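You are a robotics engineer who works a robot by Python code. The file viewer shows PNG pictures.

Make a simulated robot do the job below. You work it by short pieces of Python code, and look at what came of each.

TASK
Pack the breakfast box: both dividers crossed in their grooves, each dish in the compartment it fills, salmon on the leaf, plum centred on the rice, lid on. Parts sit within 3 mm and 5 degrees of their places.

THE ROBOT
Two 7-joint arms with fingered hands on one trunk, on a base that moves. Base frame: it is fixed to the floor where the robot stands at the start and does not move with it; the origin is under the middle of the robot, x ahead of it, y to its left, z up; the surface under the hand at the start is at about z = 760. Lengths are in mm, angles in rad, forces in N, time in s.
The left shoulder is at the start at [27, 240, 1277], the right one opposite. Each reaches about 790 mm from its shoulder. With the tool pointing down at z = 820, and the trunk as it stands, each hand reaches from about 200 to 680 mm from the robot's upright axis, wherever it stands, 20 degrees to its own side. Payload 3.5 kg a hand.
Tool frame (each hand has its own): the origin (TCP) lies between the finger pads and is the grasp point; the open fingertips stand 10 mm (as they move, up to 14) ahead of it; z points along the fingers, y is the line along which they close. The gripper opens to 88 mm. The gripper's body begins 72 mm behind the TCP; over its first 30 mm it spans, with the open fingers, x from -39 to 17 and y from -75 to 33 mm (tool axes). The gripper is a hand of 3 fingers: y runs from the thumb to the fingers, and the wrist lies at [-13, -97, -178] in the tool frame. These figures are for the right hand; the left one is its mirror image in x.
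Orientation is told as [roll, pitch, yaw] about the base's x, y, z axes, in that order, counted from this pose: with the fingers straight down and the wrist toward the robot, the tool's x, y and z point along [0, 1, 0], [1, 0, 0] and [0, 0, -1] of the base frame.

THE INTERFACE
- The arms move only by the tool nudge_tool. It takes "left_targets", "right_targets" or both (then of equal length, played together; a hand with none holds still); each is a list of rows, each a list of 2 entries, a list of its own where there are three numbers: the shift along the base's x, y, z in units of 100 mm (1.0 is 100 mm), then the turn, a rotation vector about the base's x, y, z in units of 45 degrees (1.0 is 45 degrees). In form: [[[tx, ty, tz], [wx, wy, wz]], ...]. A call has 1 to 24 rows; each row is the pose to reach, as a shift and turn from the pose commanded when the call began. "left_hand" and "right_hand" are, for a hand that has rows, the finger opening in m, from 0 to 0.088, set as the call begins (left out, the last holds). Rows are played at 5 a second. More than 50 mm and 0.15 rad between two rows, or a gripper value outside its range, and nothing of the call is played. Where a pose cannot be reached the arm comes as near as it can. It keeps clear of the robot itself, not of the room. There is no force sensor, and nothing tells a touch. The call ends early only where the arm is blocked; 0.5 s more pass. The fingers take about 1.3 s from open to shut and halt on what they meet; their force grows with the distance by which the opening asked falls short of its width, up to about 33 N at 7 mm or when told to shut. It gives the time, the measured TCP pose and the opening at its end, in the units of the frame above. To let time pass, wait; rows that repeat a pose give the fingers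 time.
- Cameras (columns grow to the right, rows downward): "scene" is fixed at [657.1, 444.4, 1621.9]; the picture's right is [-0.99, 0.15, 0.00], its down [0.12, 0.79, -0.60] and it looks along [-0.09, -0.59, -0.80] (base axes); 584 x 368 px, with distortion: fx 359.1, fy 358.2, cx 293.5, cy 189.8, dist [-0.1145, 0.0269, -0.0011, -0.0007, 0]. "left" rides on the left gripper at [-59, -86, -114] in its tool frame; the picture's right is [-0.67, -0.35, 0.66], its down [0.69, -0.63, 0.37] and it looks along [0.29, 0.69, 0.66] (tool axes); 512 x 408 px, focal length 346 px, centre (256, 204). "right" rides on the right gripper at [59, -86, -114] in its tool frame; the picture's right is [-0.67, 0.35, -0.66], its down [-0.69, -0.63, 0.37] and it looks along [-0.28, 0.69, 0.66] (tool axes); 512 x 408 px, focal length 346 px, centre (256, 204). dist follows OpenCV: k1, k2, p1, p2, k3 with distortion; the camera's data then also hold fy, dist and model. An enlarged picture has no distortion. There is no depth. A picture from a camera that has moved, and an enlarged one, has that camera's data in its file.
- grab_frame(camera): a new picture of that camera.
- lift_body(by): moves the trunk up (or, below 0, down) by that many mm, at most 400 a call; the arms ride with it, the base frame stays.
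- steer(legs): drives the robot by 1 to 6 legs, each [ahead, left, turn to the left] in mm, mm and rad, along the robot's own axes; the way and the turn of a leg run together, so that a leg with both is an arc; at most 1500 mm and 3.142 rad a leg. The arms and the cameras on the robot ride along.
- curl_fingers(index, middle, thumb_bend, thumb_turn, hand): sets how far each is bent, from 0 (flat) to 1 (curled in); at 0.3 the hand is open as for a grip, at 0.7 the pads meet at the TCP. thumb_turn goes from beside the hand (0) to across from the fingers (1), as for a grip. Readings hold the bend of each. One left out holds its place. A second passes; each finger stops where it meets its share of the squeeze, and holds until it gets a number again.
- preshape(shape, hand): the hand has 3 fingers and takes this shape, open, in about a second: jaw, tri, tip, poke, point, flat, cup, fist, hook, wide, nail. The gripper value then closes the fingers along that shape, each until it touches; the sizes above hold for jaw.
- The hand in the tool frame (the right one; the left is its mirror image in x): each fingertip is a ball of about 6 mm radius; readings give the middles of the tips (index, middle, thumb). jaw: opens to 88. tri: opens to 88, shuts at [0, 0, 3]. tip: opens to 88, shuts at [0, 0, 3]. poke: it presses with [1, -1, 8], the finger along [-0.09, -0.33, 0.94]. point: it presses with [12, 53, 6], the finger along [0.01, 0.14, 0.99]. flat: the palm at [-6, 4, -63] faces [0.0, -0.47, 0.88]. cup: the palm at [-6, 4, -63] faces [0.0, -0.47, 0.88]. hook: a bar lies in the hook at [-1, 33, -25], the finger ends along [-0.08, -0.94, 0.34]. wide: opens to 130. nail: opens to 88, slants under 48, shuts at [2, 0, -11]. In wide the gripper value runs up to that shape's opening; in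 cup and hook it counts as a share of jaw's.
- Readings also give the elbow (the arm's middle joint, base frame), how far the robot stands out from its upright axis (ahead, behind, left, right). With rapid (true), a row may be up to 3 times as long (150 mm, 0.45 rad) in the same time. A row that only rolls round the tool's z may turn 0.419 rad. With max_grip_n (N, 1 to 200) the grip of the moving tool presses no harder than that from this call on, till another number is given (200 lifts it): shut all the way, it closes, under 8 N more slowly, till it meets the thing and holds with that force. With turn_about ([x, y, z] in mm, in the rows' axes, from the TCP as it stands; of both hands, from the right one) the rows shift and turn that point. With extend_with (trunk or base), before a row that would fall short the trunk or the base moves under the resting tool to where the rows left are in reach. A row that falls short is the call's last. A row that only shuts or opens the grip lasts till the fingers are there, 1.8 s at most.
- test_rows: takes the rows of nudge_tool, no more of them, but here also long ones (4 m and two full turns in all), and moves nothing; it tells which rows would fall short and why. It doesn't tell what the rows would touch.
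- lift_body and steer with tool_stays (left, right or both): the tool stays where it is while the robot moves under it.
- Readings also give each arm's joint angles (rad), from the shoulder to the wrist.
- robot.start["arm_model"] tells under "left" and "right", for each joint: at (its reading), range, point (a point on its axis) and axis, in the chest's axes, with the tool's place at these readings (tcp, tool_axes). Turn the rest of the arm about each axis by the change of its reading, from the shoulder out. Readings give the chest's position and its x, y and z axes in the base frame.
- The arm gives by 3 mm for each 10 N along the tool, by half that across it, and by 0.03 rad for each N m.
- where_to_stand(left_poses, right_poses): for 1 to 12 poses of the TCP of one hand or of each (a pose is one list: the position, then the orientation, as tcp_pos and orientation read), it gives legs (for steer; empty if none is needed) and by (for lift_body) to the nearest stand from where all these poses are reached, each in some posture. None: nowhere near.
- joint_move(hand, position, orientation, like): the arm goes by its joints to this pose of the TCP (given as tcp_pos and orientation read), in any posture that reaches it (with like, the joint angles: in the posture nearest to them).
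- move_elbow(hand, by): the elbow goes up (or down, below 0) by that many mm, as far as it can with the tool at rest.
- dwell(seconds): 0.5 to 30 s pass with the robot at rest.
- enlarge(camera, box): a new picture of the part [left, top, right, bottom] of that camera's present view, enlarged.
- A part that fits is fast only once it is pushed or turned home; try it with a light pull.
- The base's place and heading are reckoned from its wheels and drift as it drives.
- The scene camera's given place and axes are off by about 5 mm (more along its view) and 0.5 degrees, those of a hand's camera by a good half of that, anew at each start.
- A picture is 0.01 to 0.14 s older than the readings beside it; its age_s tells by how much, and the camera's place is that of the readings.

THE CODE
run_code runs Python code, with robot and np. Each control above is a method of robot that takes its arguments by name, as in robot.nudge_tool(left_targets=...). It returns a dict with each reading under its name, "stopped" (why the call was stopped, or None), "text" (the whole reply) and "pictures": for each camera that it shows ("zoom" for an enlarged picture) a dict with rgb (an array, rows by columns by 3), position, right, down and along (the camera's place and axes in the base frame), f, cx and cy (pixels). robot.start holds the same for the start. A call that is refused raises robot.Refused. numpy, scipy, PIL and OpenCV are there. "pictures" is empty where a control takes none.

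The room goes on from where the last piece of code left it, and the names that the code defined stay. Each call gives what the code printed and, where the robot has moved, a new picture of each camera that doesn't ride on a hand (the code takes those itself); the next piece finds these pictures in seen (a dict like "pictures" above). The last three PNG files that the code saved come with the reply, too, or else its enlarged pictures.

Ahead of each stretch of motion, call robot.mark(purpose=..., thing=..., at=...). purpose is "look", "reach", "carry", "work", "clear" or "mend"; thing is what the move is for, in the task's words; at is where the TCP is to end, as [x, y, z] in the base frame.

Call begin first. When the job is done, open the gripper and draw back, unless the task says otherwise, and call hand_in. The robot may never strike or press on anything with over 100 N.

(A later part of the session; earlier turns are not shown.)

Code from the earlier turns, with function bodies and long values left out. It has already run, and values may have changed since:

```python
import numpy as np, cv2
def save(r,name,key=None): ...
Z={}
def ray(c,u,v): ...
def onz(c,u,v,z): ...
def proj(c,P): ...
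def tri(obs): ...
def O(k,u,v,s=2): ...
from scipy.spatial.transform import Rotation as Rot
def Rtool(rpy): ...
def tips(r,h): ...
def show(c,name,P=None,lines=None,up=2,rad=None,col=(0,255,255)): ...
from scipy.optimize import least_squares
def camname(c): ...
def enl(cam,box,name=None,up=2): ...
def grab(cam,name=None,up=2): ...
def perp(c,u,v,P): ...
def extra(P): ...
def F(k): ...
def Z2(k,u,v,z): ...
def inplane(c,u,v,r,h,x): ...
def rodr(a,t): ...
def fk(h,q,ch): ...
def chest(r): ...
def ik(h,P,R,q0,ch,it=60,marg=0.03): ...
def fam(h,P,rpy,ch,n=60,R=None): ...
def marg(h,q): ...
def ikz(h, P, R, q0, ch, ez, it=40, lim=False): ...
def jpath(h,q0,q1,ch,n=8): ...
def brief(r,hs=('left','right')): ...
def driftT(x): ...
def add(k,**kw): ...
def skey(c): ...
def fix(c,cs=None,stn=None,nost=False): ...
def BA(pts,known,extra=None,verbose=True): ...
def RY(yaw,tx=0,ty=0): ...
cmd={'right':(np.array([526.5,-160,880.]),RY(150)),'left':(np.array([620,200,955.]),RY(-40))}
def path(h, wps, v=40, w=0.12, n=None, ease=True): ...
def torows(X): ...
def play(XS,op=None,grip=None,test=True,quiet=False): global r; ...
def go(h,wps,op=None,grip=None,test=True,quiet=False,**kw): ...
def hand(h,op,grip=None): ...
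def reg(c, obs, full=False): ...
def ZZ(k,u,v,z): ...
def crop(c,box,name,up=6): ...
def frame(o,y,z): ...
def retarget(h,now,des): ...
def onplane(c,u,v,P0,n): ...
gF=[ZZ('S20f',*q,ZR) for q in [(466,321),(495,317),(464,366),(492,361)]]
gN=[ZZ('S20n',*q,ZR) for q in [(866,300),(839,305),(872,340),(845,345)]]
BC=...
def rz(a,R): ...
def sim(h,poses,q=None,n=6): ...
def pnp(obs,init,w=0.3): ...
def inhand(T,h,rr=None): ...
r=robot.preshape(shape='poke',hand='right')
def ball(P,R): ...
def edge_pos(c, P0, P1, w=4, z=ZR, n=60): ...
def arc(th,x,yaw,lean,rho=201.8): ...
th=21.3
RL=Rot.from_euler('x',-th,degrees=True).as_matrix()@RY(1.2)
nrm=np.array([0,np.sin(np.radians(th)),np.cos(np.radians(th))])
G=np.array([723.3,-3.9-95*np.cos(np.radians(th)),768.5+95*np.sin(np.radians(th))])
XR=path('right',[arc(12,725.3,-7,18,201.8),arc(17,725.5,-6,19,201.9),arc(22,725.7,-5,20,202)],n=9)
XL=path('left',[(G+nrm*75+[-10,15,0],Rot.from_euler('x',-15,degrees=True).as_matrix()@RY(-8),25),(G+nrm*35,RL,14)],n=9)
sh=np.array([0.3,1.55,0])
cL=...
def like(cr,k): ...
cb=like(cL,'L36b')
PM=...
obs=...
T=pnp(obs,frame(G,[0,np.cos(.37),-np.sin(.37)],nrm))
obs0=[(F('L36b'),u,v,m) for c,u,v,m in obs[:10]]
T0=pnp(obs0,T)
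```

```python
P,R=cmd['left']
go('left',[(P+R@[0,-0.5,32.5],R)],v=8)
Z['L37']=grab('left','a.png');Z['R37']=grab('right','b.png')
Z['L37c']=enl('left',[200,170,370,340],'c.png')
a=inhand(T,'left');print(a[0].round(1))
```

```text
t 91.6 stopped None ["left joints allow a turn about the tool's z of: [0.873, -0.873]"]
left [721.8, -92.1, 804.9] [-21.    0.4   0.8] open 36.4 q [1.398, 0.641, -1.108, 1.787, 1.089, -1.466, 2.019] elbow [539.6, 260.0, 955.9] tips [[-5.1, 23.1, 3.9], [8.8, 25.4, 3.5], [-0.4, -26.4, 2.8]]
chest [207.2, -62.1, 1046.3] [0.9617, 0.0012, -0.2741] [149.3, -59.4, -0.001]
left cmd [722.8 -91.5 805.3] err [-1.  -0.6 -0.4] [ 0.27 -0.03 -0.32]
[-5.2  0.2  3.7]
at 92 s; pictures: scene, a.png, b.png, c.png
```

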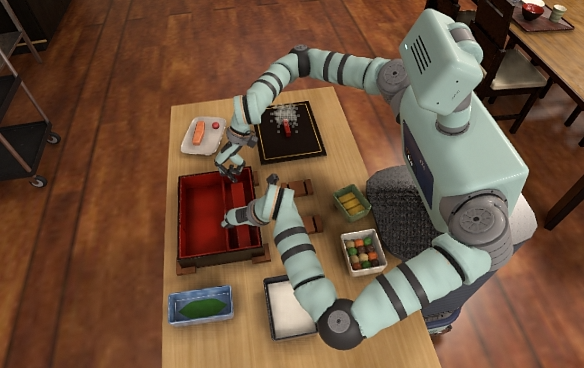

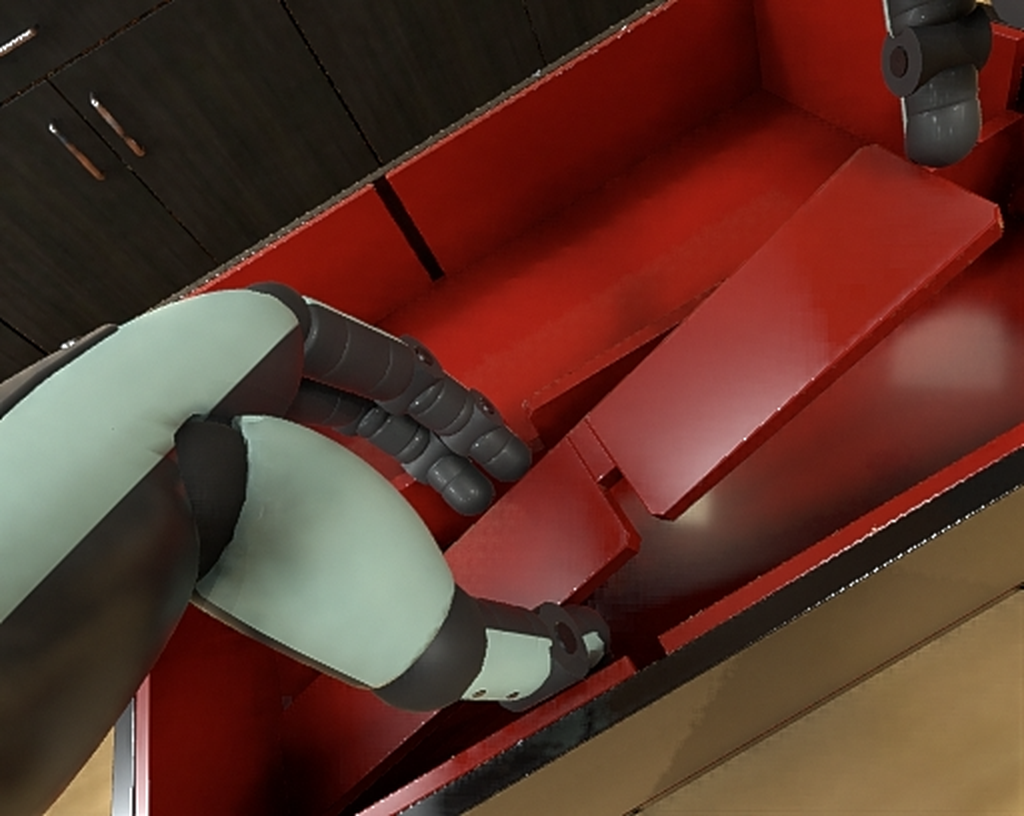

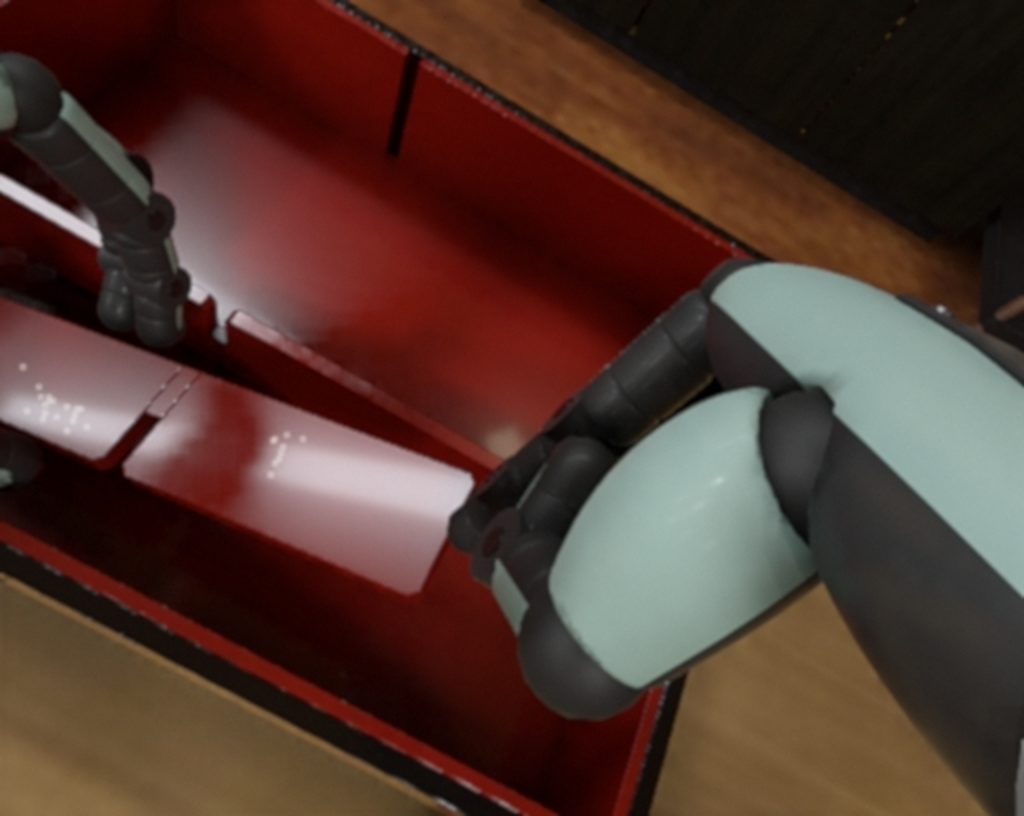

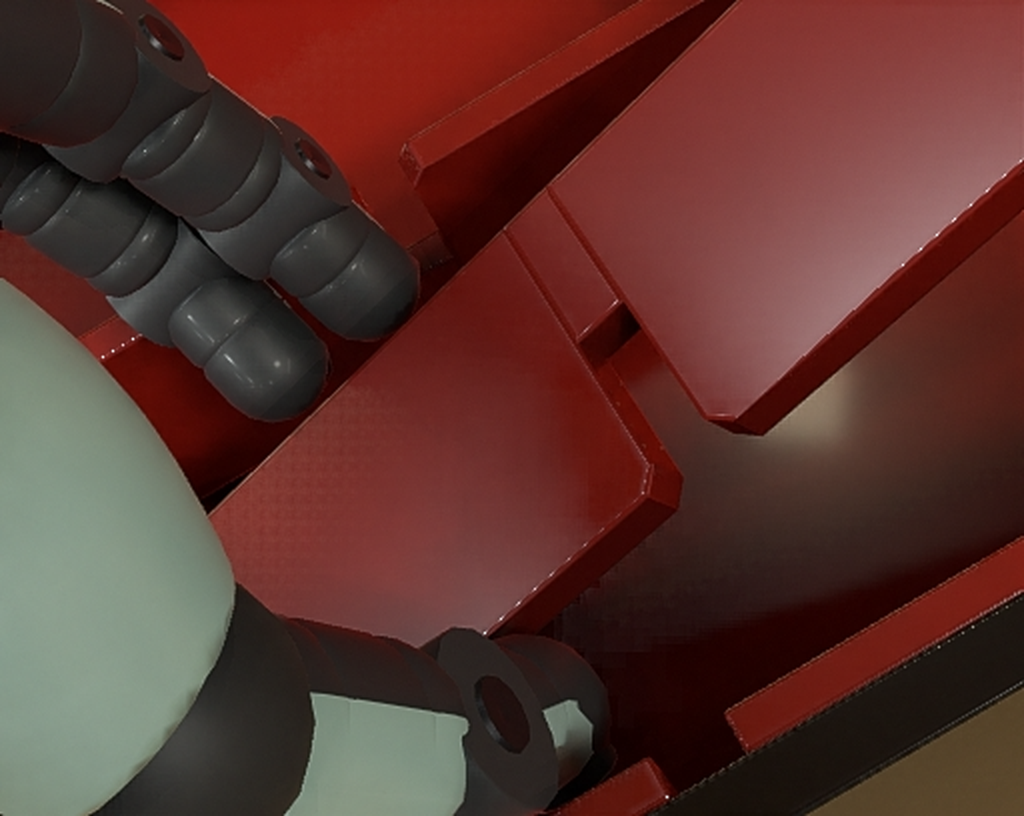

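```python
Z['R37b']=enl('right',[0,140,120,250],'a.png')
o1=[(551,187,'s1'),(505,232,'s2'),(621,303,'s3'),(577,342,'s4'),(733,419,'m1'),(702,415,'m1b'),(647,492,'m2'),(651,466,'m2b')]
o2=[(861,149,'tR1'),(877,145,'tR2'),(997,206,'bR2'),(998,222,'bR1')]
def regT(T,obs):
    k0=obs[0][0];c0=fix(Z[k0])
    def mk(s):
        d=dict(c0);B=np.array([c0['right'],c0['down'],c0['along']]).T;R=Rot.from_rotvec(s[3:]/1000).as_matrix();tc=c0['position']+B[:,2]*150
        d['position']=tc+R@(c0['position']-tc)+s[:3];d['right'],d['down'],d['along']=(R@B).T;return d
    f=lambda s:np.concatenate([perp(like(mk(s),k),u/2,v/2,T[0]+T[1]@np.array(PM[n]))/0.25 for k,u,v,n in obs])
    s=least_squares(lambda s:np.r_[s/np.array([2,2,2,6,6,6]),f(s)],np.zeros(6)).x;print(s.round(1),np.abs(f(s)).max()*.25);return mk(s)
cl=regT(T,[('L37c',)+o for o in o1]+[('L37',)+o for o in o2])
cr=regT(T,[('R37',)+o for o in [(468,471,'tR1'),(474,479,'tR2'),(410,593,'bR1'),(421,588,'bR2'),(195,374,'s1'),(181,368,'s2'),(158,417,'s3'),(146,410,'s4'),(126,474,'m1'),(96,458,'m2')]])
for a,b in [((365,287),(158,325)),((272,366),(118,311)),((542,703),(14,458))]:
    P,e=tri([(like(cl,'L37c'),a[0]/2,a[1]/2),(cr,b[0]/2,b[1]/2)]);print(((P-T[0])@T[1]).round(1),e)
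print(((tips(r,'left')-T[0])@T[1]).round(1))
```

```text
[ 1.  -0.7 -0.1  1.4  2.1  1.9] 0.3586452177772587
[  0.5   0.9  -0.3  -4.3  -0.2 -11. ] 1.121252830670464
[26.6  2.5 -0.6] [0.3, 0.3]
[26.1 15.5  0.9] [0.1, 0.1]
[-23.    5.    1.3] [0.7, 0.7]
[[ 22.9  -0.   -0.3]
 [ 25.3  13.9  -0. ]
 [-26.6   5.    1.1]]
at 92 s; pictures: a.png
```

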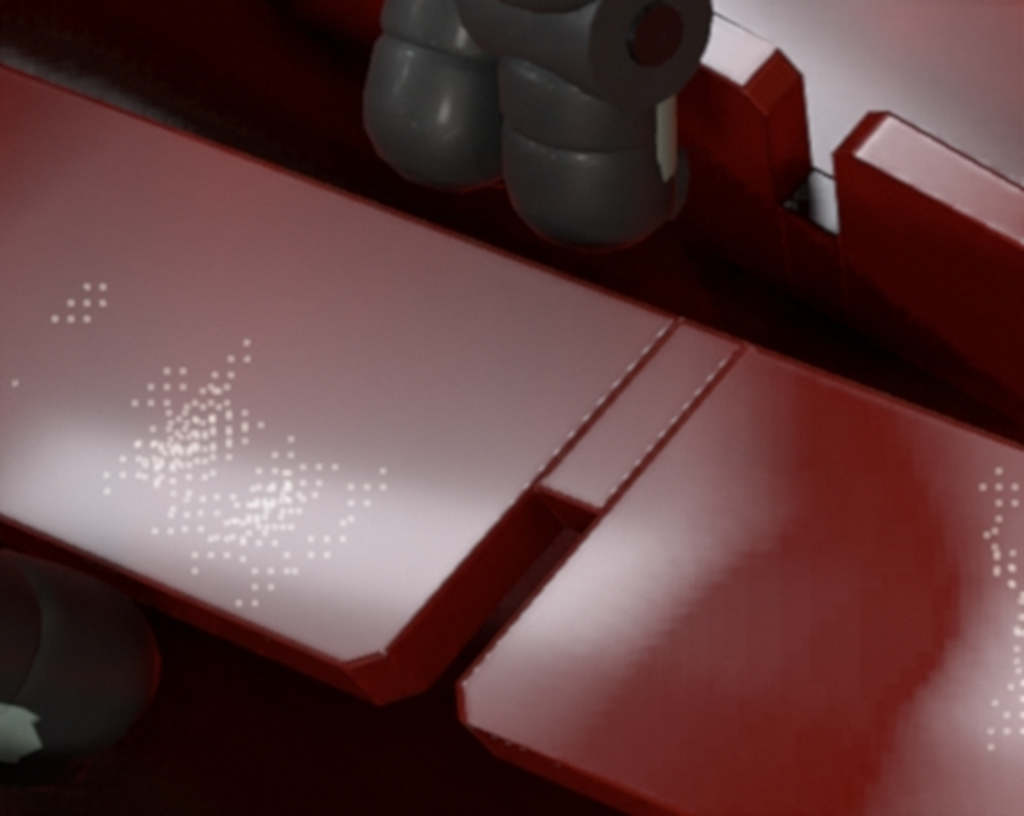

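```python
P,R=cmd['left']
go('left',[(P+R@[0,0,1.6],R)],v=8,quiet=True)
hand('left',26,grip=12)
Z['L38']=grab('left','a.png');Z['R38b']=enl('right',[0,140,120,250],'b.png')
Z['L38c']=enl('left',[200,170,370,340],'c.png')
```

```text
t 93.5 stopped None ["left joints allow a turn about the tool's z of: [0.873, -0.873]"]
left [723.0, -92.6, 803.4] [-21.    0.3   0.9] open 27.7 q [1.395, 0.637, -1.11, 1.785, 1.08, -1.464, 2.021] elbow [542.3, 259.0, 956.3] tips [[-5.3, 18.4, 3.1], [9.5, 20.0, 2.7], [-0.1, -19.9, 2.1]]
chest [207.0, -61.9, 1046.2] [0.9617, 0.0011, -0.2739] [149.2, -59.4, -0.001]
left cmd [722.8 -92.1 803.9] err [ 0.2 -0.5 -0.5] [ 0.27 -0.09 -0.2 ]
at 93 s; pictures: scene, a.png, b.png, c.png
```

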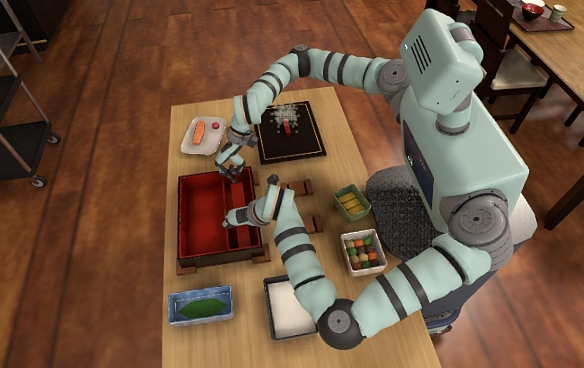

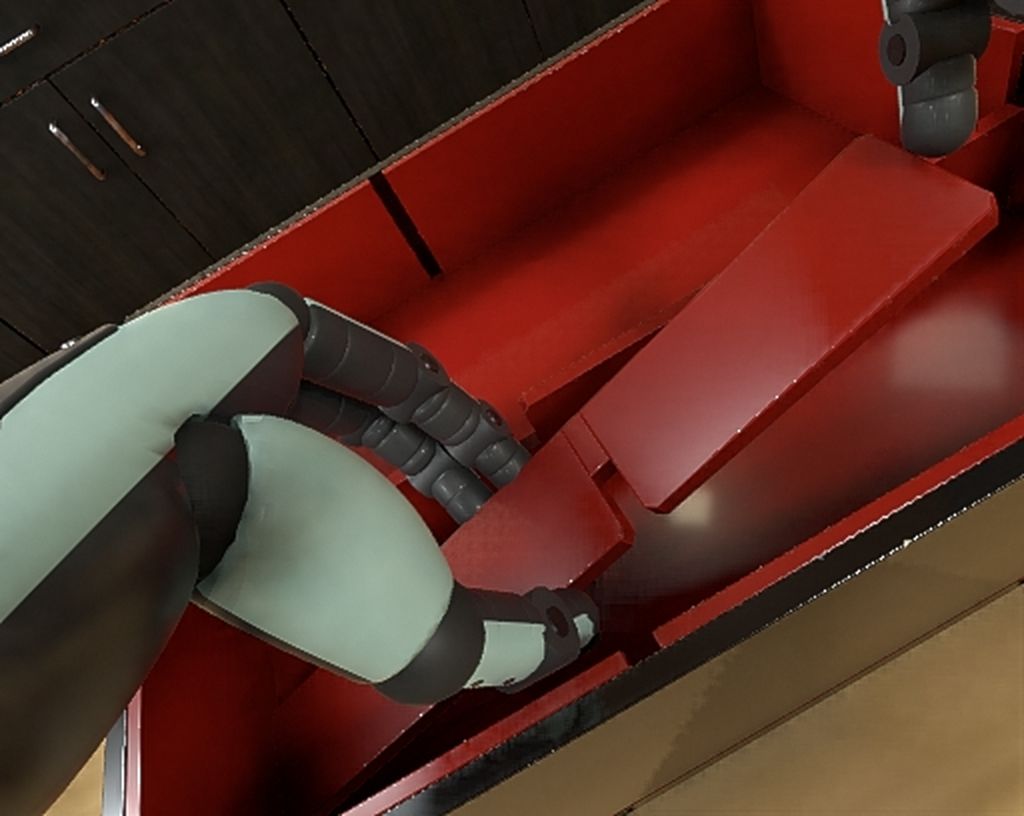

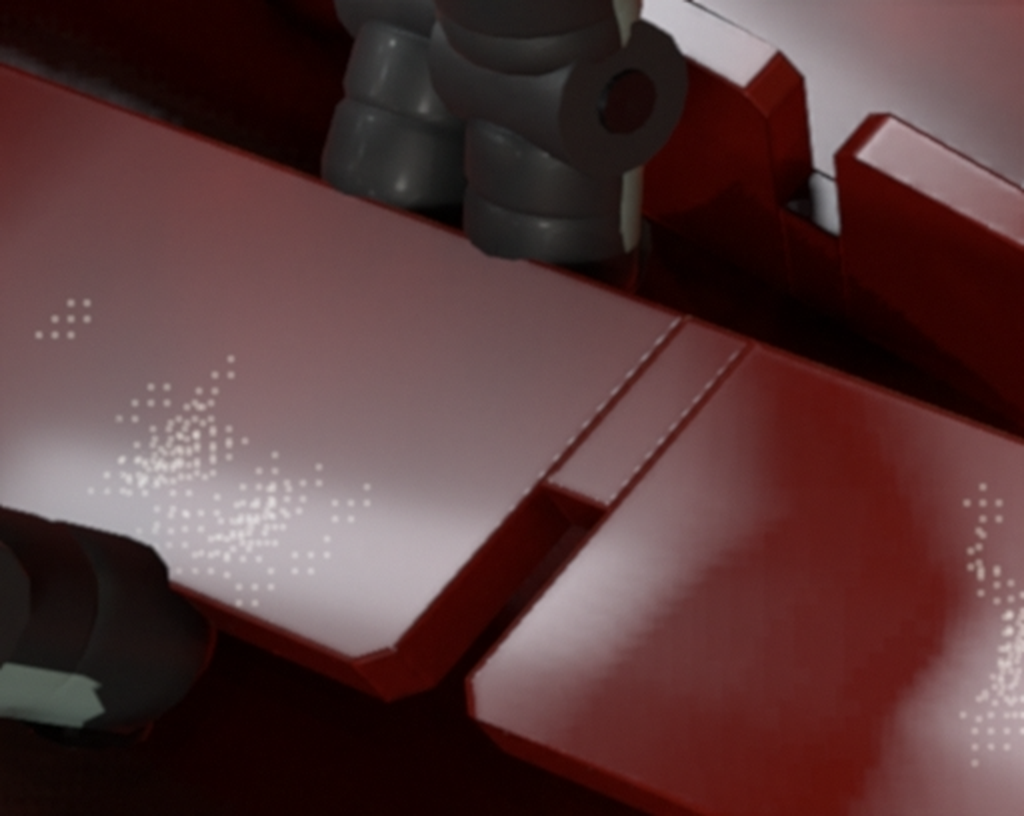

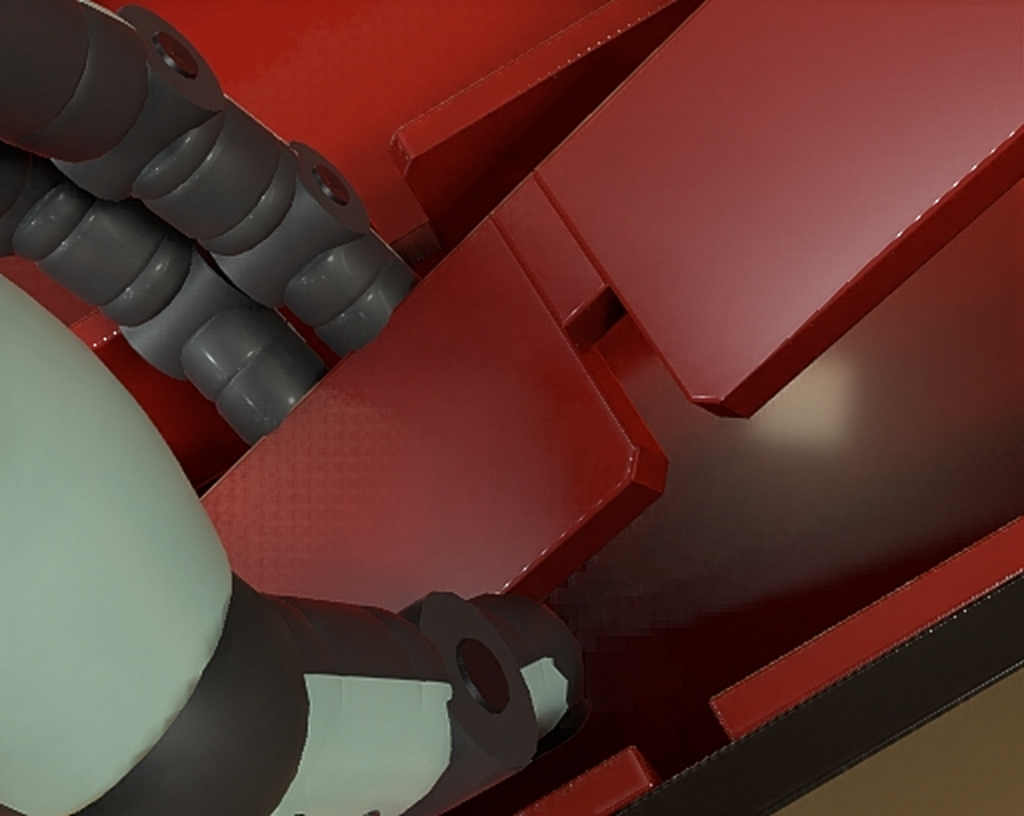

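```python
robot.mark(purpose='mend',thing='short divider',at=[650,-250,930])
P,R=cmd['right']
go('right',[(P+[0,-12,5],R,6),(P+[-20,-35,40],Rot.from_euler('x',25,degrees=True).as_matrix()@RY(25,0,6),25),([650,-250,930],RY(80,35),30)])
P,R=cmd['left']
robot.mark(purpose='mend',thing='short divider',at=[695,-50,895])
go('left',[(P+[0,-3,8],R,5),(P+[0,-6,52],Rot.from_euler('x',12,degrees=True).as_matrix()@R,12)],w=0.08)
Z['L39']=grab('left','a.png')
Z['L39c']=enl('left',[200,170,370,340],'c.png')
```

```text
t 97.8 stopped None ["right joints allow a turn about the tool's z of: [2.618, -0.524]"]
right [651.2, -250.1, 930.5] [  6.9 -34.8  77.8] open 0.1 q [0.74, 1.098, -0.161, 1.805, 2.594, -1.354, -0.482] elbow [395.8, -541.0, 927.7] tips [[1.5, 0.0, 1.7], [-7.2, -2.1, -39.5], [4.6, -2.3, -34.2]]
chest [205.8, -61.1, 1045.6] [0.9617, 0.0008, -0.2742] [149.2, -59.4, -0.001]
right cmd [ 650. -250.  930.] err [ 1.2 -0.1  0.5] [ 0.37 -0.13 -0.08]
t 100.2 stopped None ["left joints allow a turn about the tool's z of: [2.618, -1.222]"]
left [722.0, -98.8, 855.9] [-9.2  0.1  1.1] open 27.5 q [1.604, 0.574, -1.138, 1.731, 1.347, -1.777, 2.086] elbow [560.2, 221.4, 1005.3] tips [[-4.4, 19.0, 3.2], [9.5, 20.0, 2.7], [-0.6, -20.8, 1.9]]
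chest [206.0, -61.1, 1045.6] [0.9616, 0.0008, -0.2743] [149.2, -59.4, -0.001]
left cmd [722.8 -98.1 855.9] err [-0.8 -0.7  0. ] [ 0.08 -0.14 -0.04]
at 100 s; pictures: scene, a.png, c.png
```

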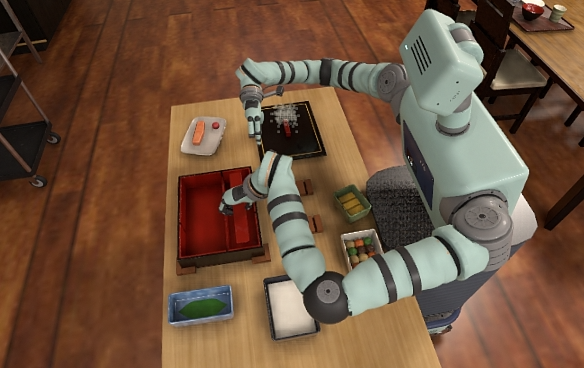

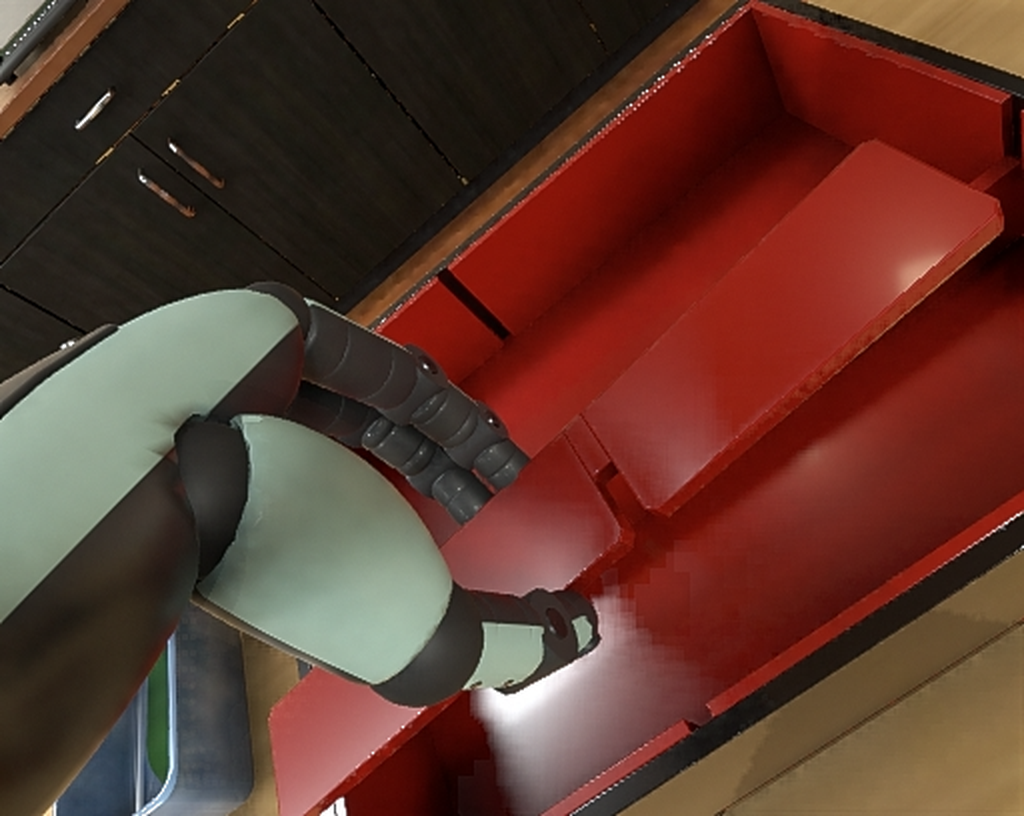

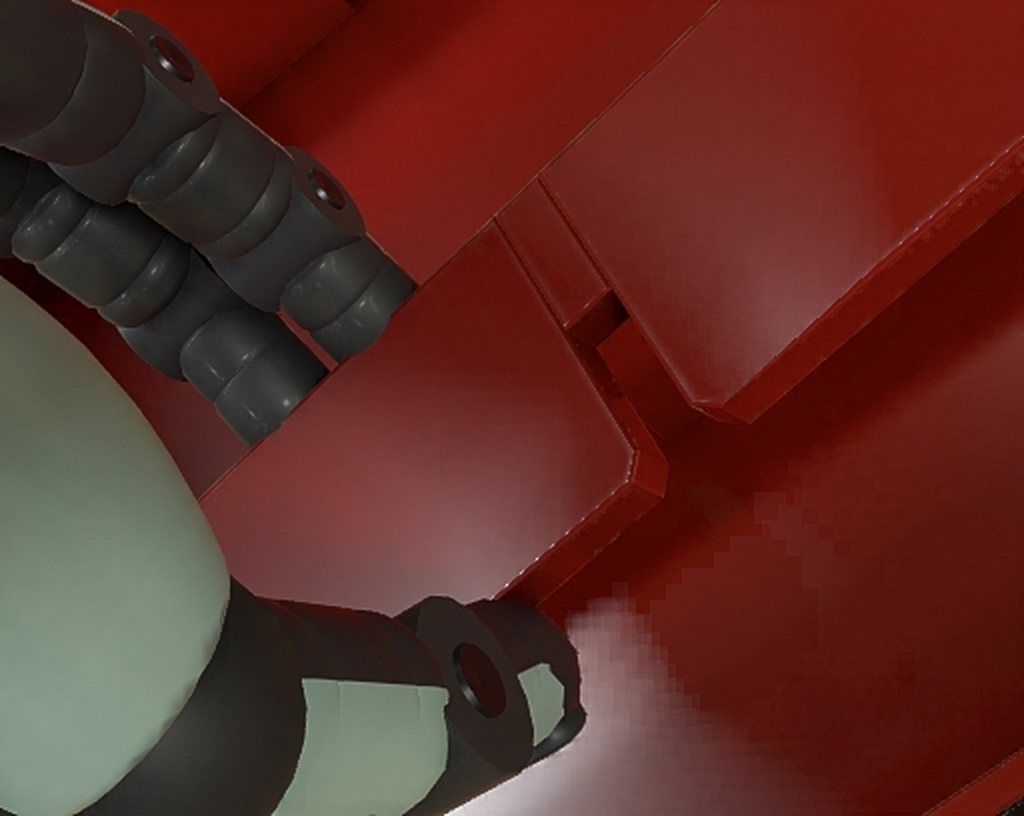

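```python
r=robot.preshape(shape='jaw',hand='right')
go('left',[([715,-85,880],RY(-25,-12),22),([700,-45,900],RY(-90,-42),25)],w=0.125)
Z['L40']=grab('left','a.png');Z['R40']=grab('right','b.png')
Z['S40']=enl('scene',[195,175,305,245],'c.png')
```

```text
t 104.5 stopped None ["left joints allow a turn about the tool's z of: [1.222, -0.698]"]
left [701.1, -45.3, 898.8] [  0.1 -42.1 -90.2] open 26.4 q [1.052, 0.688, -0.503, 1.569, 2.375, -1.161, -0.707] elbow [485.3, 310.6, 893.1] tips [[-5.2, 19.4, 3.1], [9.5, 20.0, 2.7], [0.0, -20.3, 2.2]]
chest [208.2, -59.9, 1046.5] [0.9616, 0.0007, -0.2744] [149.3, -59.4, -0.001]
left cmd [700. -45. 900.] err [ 1.1 -0.3 -1.2] [-0.11 -0.08 -0.16]
at 104 s; pictures: scene, a.png, b.png, c.png
```

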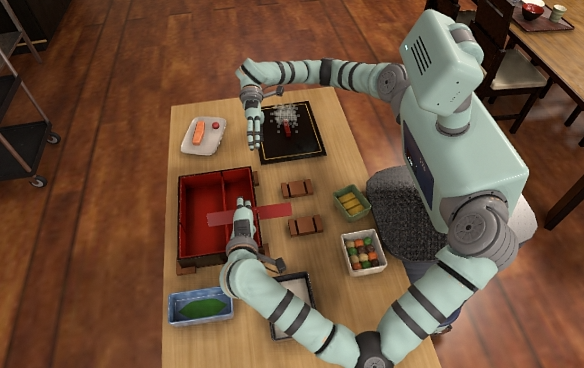

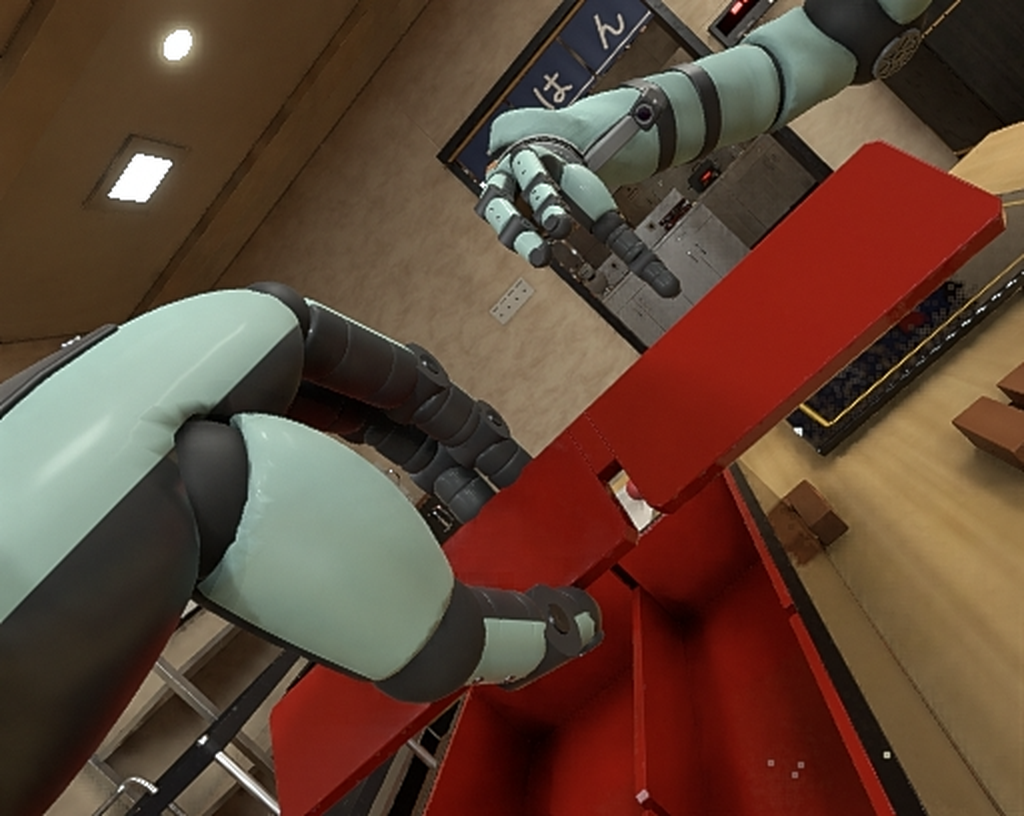

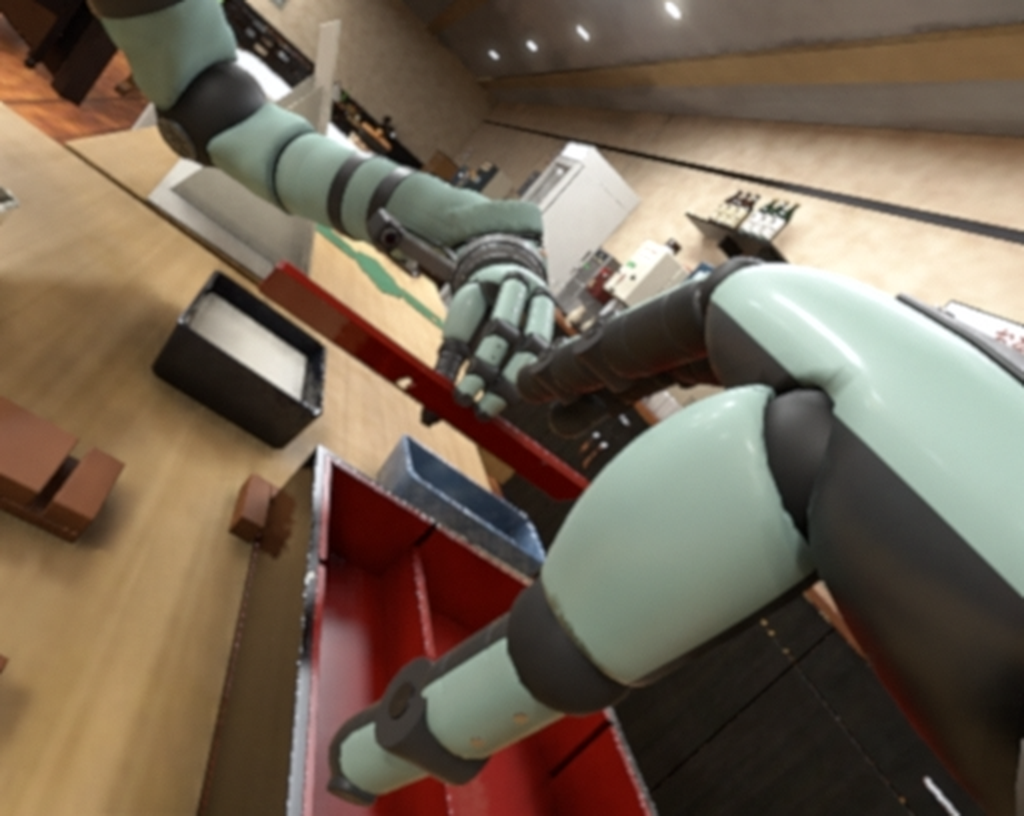

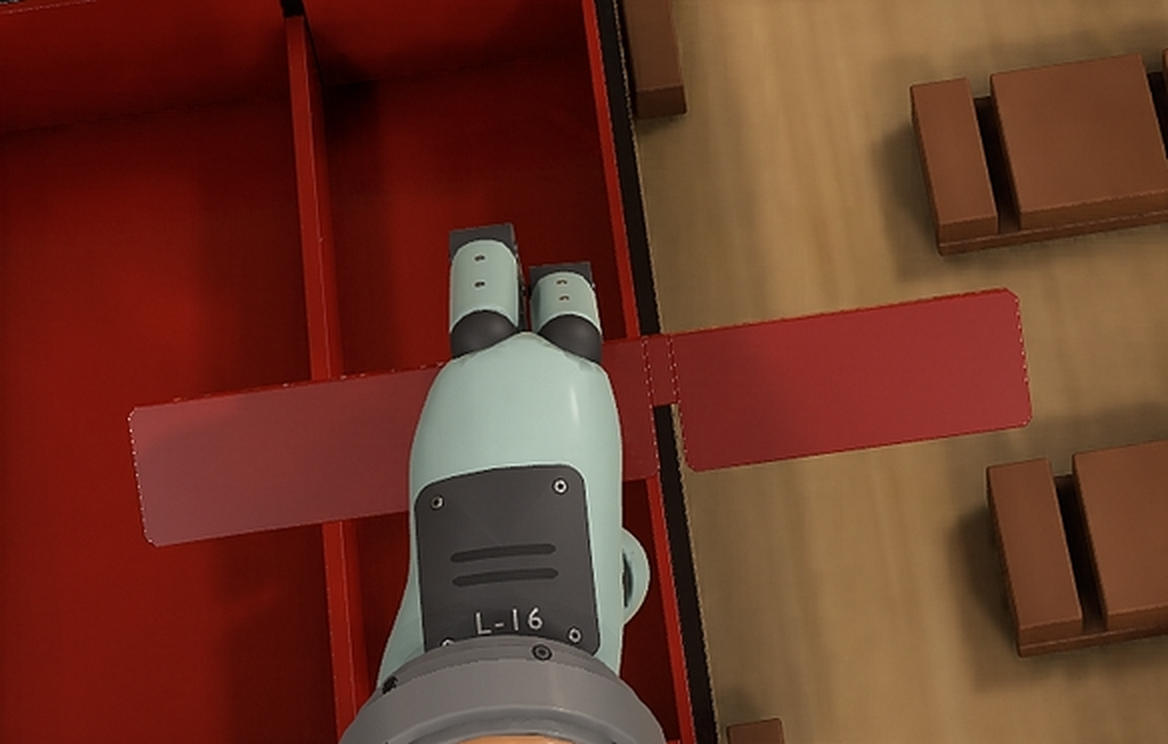

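```python
PM.update(tL1=[15.9,99.2,2.2],tL2=[13.9,101.2,2.2],bL1=[-15.9,99.2,2.2],bL2=[-13.9,101.2,2.2])
c=F('L40');s_=F('S40')
obs=[(c,864,144,PM['tR1']),(c,878,141,PM['tR2']),(c,999,201,PM['bR2']),(c,1001,217,PM['bR1']),(c,582,415,PM['s1']),(c,563,431,PM['s2']),(c,614,458,PM['s3']),(c,596,475,PM['s4']),(c,269,719,PM['tL2']),
(s_,1008,291,PM['tR1']),(s_,1018,299,PM['tR2']),(s_,1031,417,PM['bR2']),(s_,1023,427,PM['bR1']),(s_,136,408,PM['tL1']),(s_,129,417,PM['tL2']),(s_,145,539,PM['bL2']),(s_,155,546,PM['bL1']),(s_,671,336,PM['s1']),(s_,646,339,PM['s2'])]
Rl=Rtool(r['left_orientation'])
T=pnp(obs,(np.array(r['left_tcp_pos'])+Rl@[-5.5,0,2],Rl@np.array([[0,1,0],[1,0,0],[0,0,-1.]])))
print(T[0].round(1),T[1].round(3));a=inhand(T,'left');print(a[0].round(1),a[1].round(3))
up,al,nn=T[1].T
Rr=np.array([-al,nn,-up]).T;print(np.linalg.det(Rr))
Rr=Rr@Rot.from_euler('x',-5.0,degrees=True).as_matrix()
print((RY(0).T@RY(0,0,-5)).round(3),Rot.from_euler('x',-5.0,degrees=True).as_matrix().round(3))
Gp=T[0]+al*(-46)+up*5-Rr@[0,-0.3,3]
print(Gp,Rr.round(2))
sim('right',[(Gp+up*45,Rr),(Gp,Rr)])
print(robot.test_rows(right_targets=torows(path('right',[(Gp+up*45,Rr),(Gp,Rr)])))['text'])
```

```text
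pnp [0.6, 0.9, 0.8, 0.7, 0.8, 0.5, 0.6, 0.7, 1.2, 0.1, 0.2, 0.1, 0.2, 0.5, 0.7, 0.4, 0.3, 0.3, 0.7]
[694.  -46.  897.6] [[-0.001  1.    -0.021]
 [-0.723  0.014  0.69 ]
 [ 0.69   0.015  0.723]]
[-7.1 -0.2  1.4] [[ 0.002  1.    -0.022]
 [ 1.    -0.003 -0.027]
 [-0.027 -0.022 -0.999]]
0.9999999999999993
[[ 1.     0.     0.   ]
 [ 0.     0.996  0.087]
 [ 0.    -0.087  0.996]] [[ 1.    -0.     0.   ]
 [ 0.     0.996  0.087]
 [-0.    -0.087  0.996]]
[647.97817906 -52.43193458 902.45844673] [[-1.   -0.02 -0.  ]
 [-0.01  0.62  0.78]
 [-0.02  0.78 -0.62]]
right [648. -85. 934.] q [ 0.86  0.66 -0.32  1.81  2.36 -1.14 -0.65] e 0.0 elbow [ 452. -440.  852.] minz 852 marg 0.5
right [648. -52. 902.] q [ 0.85  0.57 -0.38  1.77  2.28 -1.11 -0.71] e 0.0 elbow [ 451. -416.  835.] minz 835 marg 0.59
every row is in reach
right fingertips at the last pose, as now bent (base frame): [[643.0, -20.0, 940.0], [657.0, -19.0, 940.0], [650.0, -83.0, 863.0]]
at 104 s; pictures: scene
```

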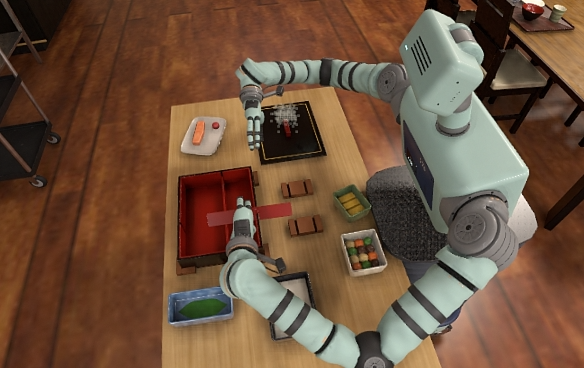

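```python
robot.mark(purpose='mend',thing='short divider',at=Gp.round().tolist())
r=robot.move_elbow(hand='right',by=110);brief(r,['right'])
sim('right',[(Gp+up*45,Rr),(Gp,Rr)])
go('right',[(Gp+up*60+[0,-30,0],Rr,30),(Gp+up*28,Rr,18)],op=22)
Z['L41']=grab('left');show(F('L41'),'a.png',tips(r,'right'),rad=6);Z['R41']=grab('right','b.png')
Z['S41']=enl('scene',[195,175,305,245]);show(F('S41'),'c.png',tips(r,'right'),rad=6)
```

```text
t 105.6 stopped None ['right hand out of reach, approached as far as the arm can: row 1']
right [651.0, -249.1, 929.6] [  6.9 -34.7  77.9] open 82.6 q [0.887, 1.363, -0.527, 1.808, 2.855, -1.103, -0.815] elbow [389.1, -566.4, 1002.4] tips [[4.9, 49.3, 1.8], [-8.4, 50.3, 3.4], [-0.3, -49.1, 0.5]]
chest [205.7, -60.1, 1048.4] [0.9623, 0.0007, -0.2719] [149.2, -59.4, -0.001]
right [648. -85. 934.] q [ 1.    0.91 -0.63  1.81  2.66 -0.87 -0.98] e 0.0 elbow [ 463. -484.  916.] minz 916 marg 0.21
right [648. -52. 902.] q [ 1.    0.81 -0.69  1.77  2.58 -0.82 -1.03] e 0.0 elbow [ 470. -460.  897.] minz 897 marg 0.28
t 107.8 stopped None ["right joints allow a turn about the tool's z of: [0.524, -1.396]"]
right [648.8, -71.2, 922.4] [ -1.3 -51.3  91.8] open 21.8 q [0.899, 0.709, -0.438, 1.798, 2.398, -1.026, -0.757] elbow [453.7, -446.4, 866.7] tips [[4.4, 16.3, 3.5], [-9.4, 16.9, 3.6], [-0.2, -16.8, 2.5]]
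chest [205.9, -59.3, 1047.9] [0.9618, 0.0006, -0.2736] [149.2, -59.4, -0.001]
right cmd [648.  -72.7 921.8] err [0.8 1.5 0.6] [-0.04  0.09  0.01]
at 108 s; pictures: scene, a.png, b.png, c.png
```

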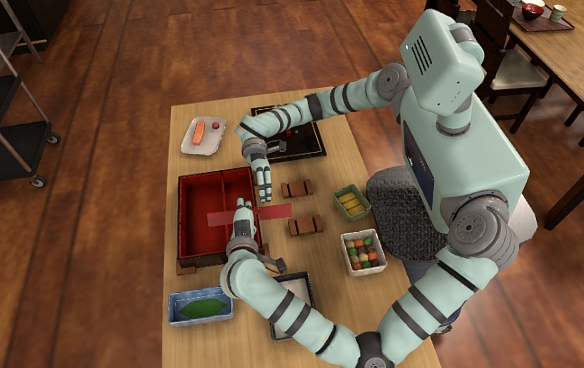

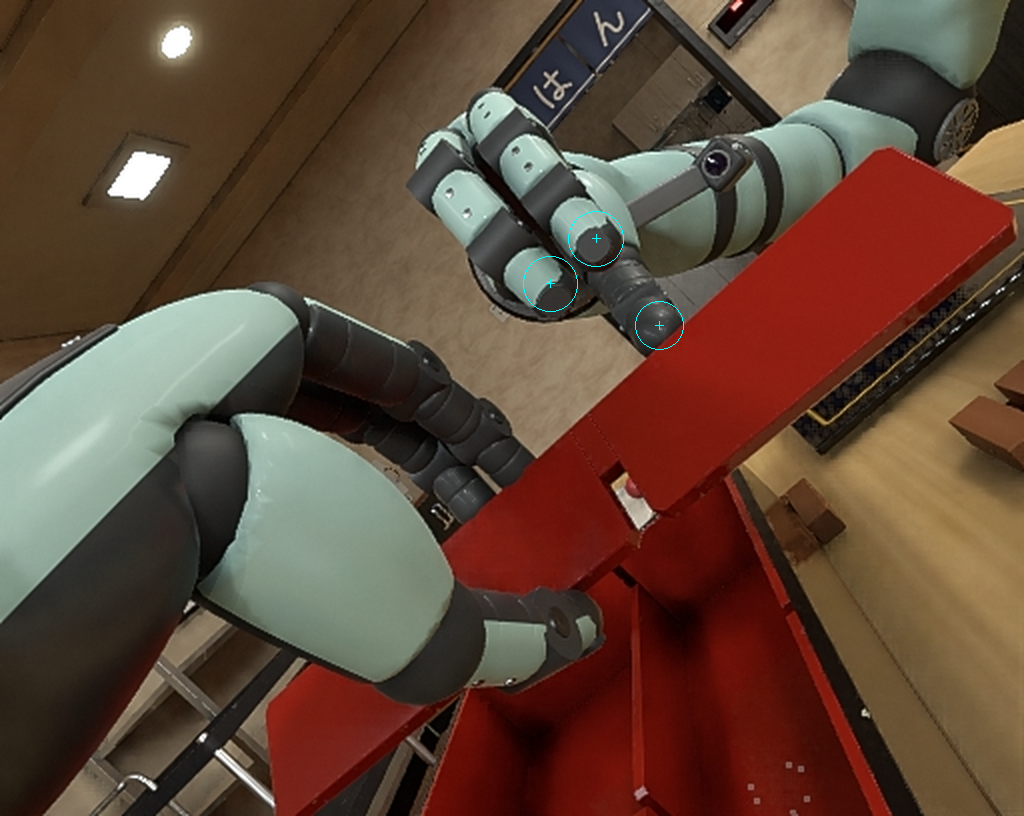

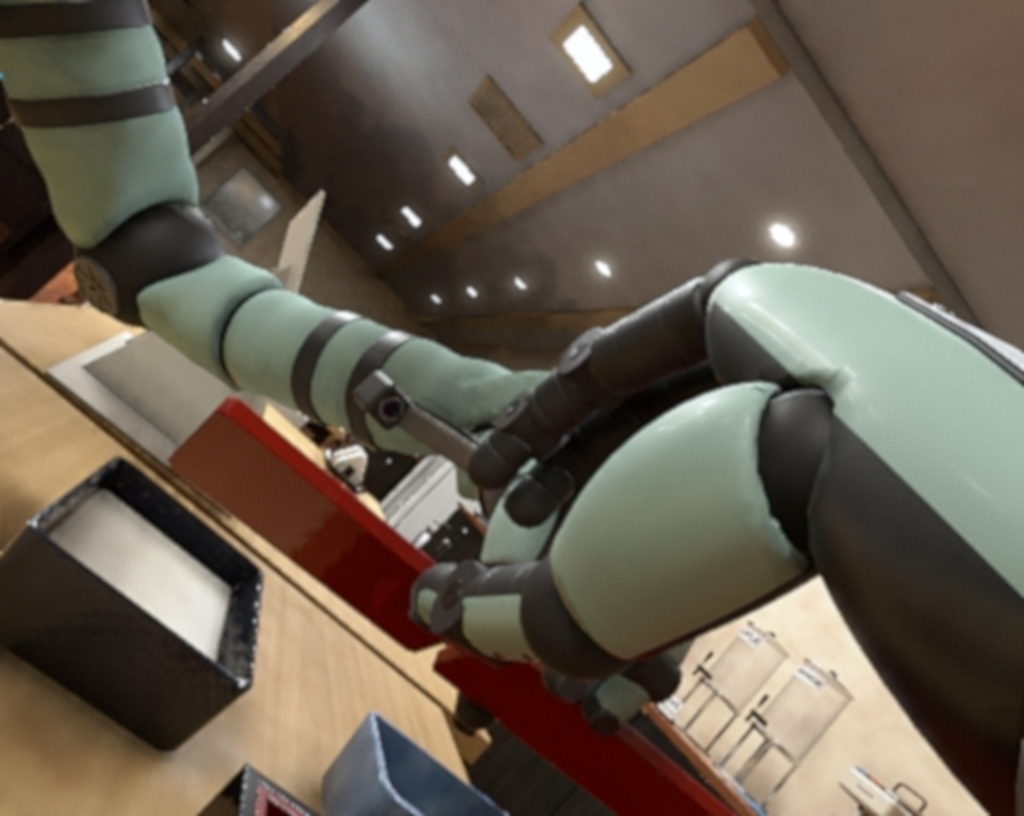

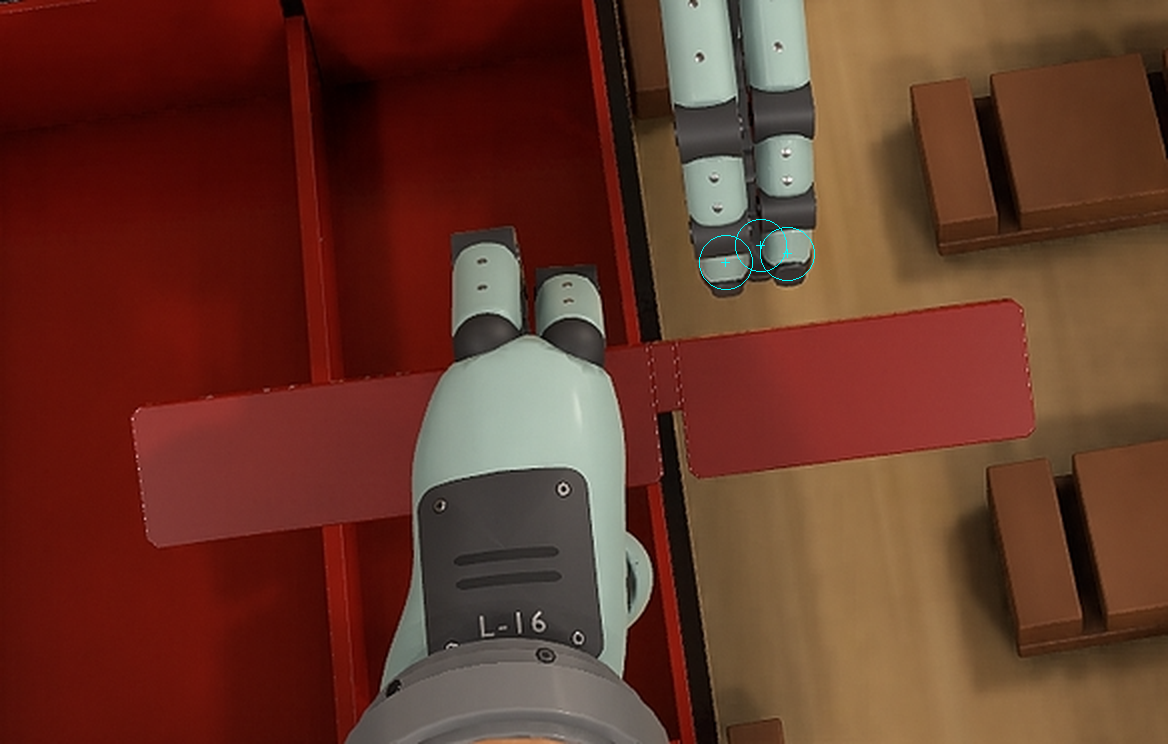

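```python
c=F('L41');s_=F('S41');cr=F('R41')
obs=[(c,877,149,PM['tR1']),(c,891,147,PM['tR2']),(c,1011,209,PM['bR2']),(c,1012,224,PM['bR1']),(c,587,412,PM['s1']),(c,568,430,PM['s2']),(c,618,459,PM['s3']),(c,599,476,PM['s4']),(c,265,712,PM['tL2']),
(s_,1012,301,PM['tR1']),(s_,1022,309,PM['tR2']),(s_,1035,427,PM['bR2']),(s_,1027,437,PM['bR1']),(s_,139,409,PM['tL1']),(s_,132,418,PM['tL2']),(s_,148,540,PM['bL2']),(s_,158,547,PM['bL1']),(s_,676,343,PM['s1']),(s_,651,346,PM['s2'])]
T=pnp(obs,T);print(T[0].round(1),T[1].round(3))
print(((tips(r,'right')-T[0])@T[1]).round(1))
for a,b in [((596,241),(787,257)),((550,285),(726,266))]:
    P,e=tri([(c,a[0]/2,a[1]/2),(s_,b[0]/2,b[1]/2)]);print(((P-T[0])@T[1]).round(1),e)
up,al,nn=T[1].T
Rr=np.array([-al,nn,-up]).T@Rot.from_euler('x',-5.0,degrees=True).as_matrix()
Gp=T[0]+al*(-45)+up*5-Rr@[0,-0.3,3]-np.array([0.8,1.2,0.4])
go('right',[(Gp,Rr)],v=8)
print(((tips(r,'right')-T[0])@T[1]).round(1))
hand('right',1,grip=14)
Z['L42']=grab('left','a.png');Z['R42']=grab('right','b.png')
Z['S42']=enl('scene',[195,175,305,245],'c.png')
```

```text
pnp [0.6, 1.0, 0.8, 0.7, 0.9, 0.9, 1.0, 0.4, 0.4, 0.2, 0.3, 0.4, 0.4, 0.4, 0.6, 0.6, 0.5, 0.4, 0.7]
[693.4 -45.4 895.9] [[-0.015  0.999 -0.041]
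 [-0.724  0.018  0.689]
 [ 0.689  0.04   0.723]]
[[ 35.5 -48.   19.9]
 [ 35.3 -34.2  20.2]
 [ 33.7 -44.1 -13.3]]
[ 34.9 -47.8  20.1] [0.1, 0.1]
[ 34.6 -34.   20.8] [0.0, 0.0]
t 109.9 stopped None ["right joints allow a turn about the tool's z of: [0.524, -3.665]"]
right [649.0, -52.9, 899.6] [ -3.3 -51.5  93.6] open 21.8 q [0.881, 0.644, -0.464, 1.768, 2.349, -1.014, -0.817] elbow [449.8, -430.4, 849.9] tips [[4.4, 16.3, 3.5], [-9.4, 16.9, 3.6], [-0.2, -16.8, 2.5]]
chest [205.9, -59.2, 1047.9] [0.9618, 0.0005, -0.2736] [149.2, -59.4, -0.001]
right cmd [647.5 -53.2 899.3] err [1.5 0.3 0.3] [0.16 0.24 0.06]
[[  6.6 -48.7  15.9]
 [  6.5 -34.9  16.5]
 [  4.6 -44.2 -17.1]]
t 111.4 stopped None ["right joints allow a turn about the tool's z of: [0.524, -3.665]"]
right [648.9, -52.2, 899.5] [ -3.3 -51.5  93.6] open 0.7 q [0.881, 0.642, -0.464, 1.766, 2.349, -1.014, -0.819] elbow [449.8, -430.4, 849.9] tips [[5.4, 5.3, 4.1], [-9.0, 5.7, 3.9], [0.1, -7.9, 2.1]]
chest [206.0, -59.1, 1047.8] [0.9618, 0.0005, -0.2736] [149.2, -59.4, -0.001]
right cmd [647.5 -53.2 899.3] err [1.4 1.  0.2] [0.16 0.24 0.06]
at 111 s; pictures: scene, a.png, b.png, c.png
```

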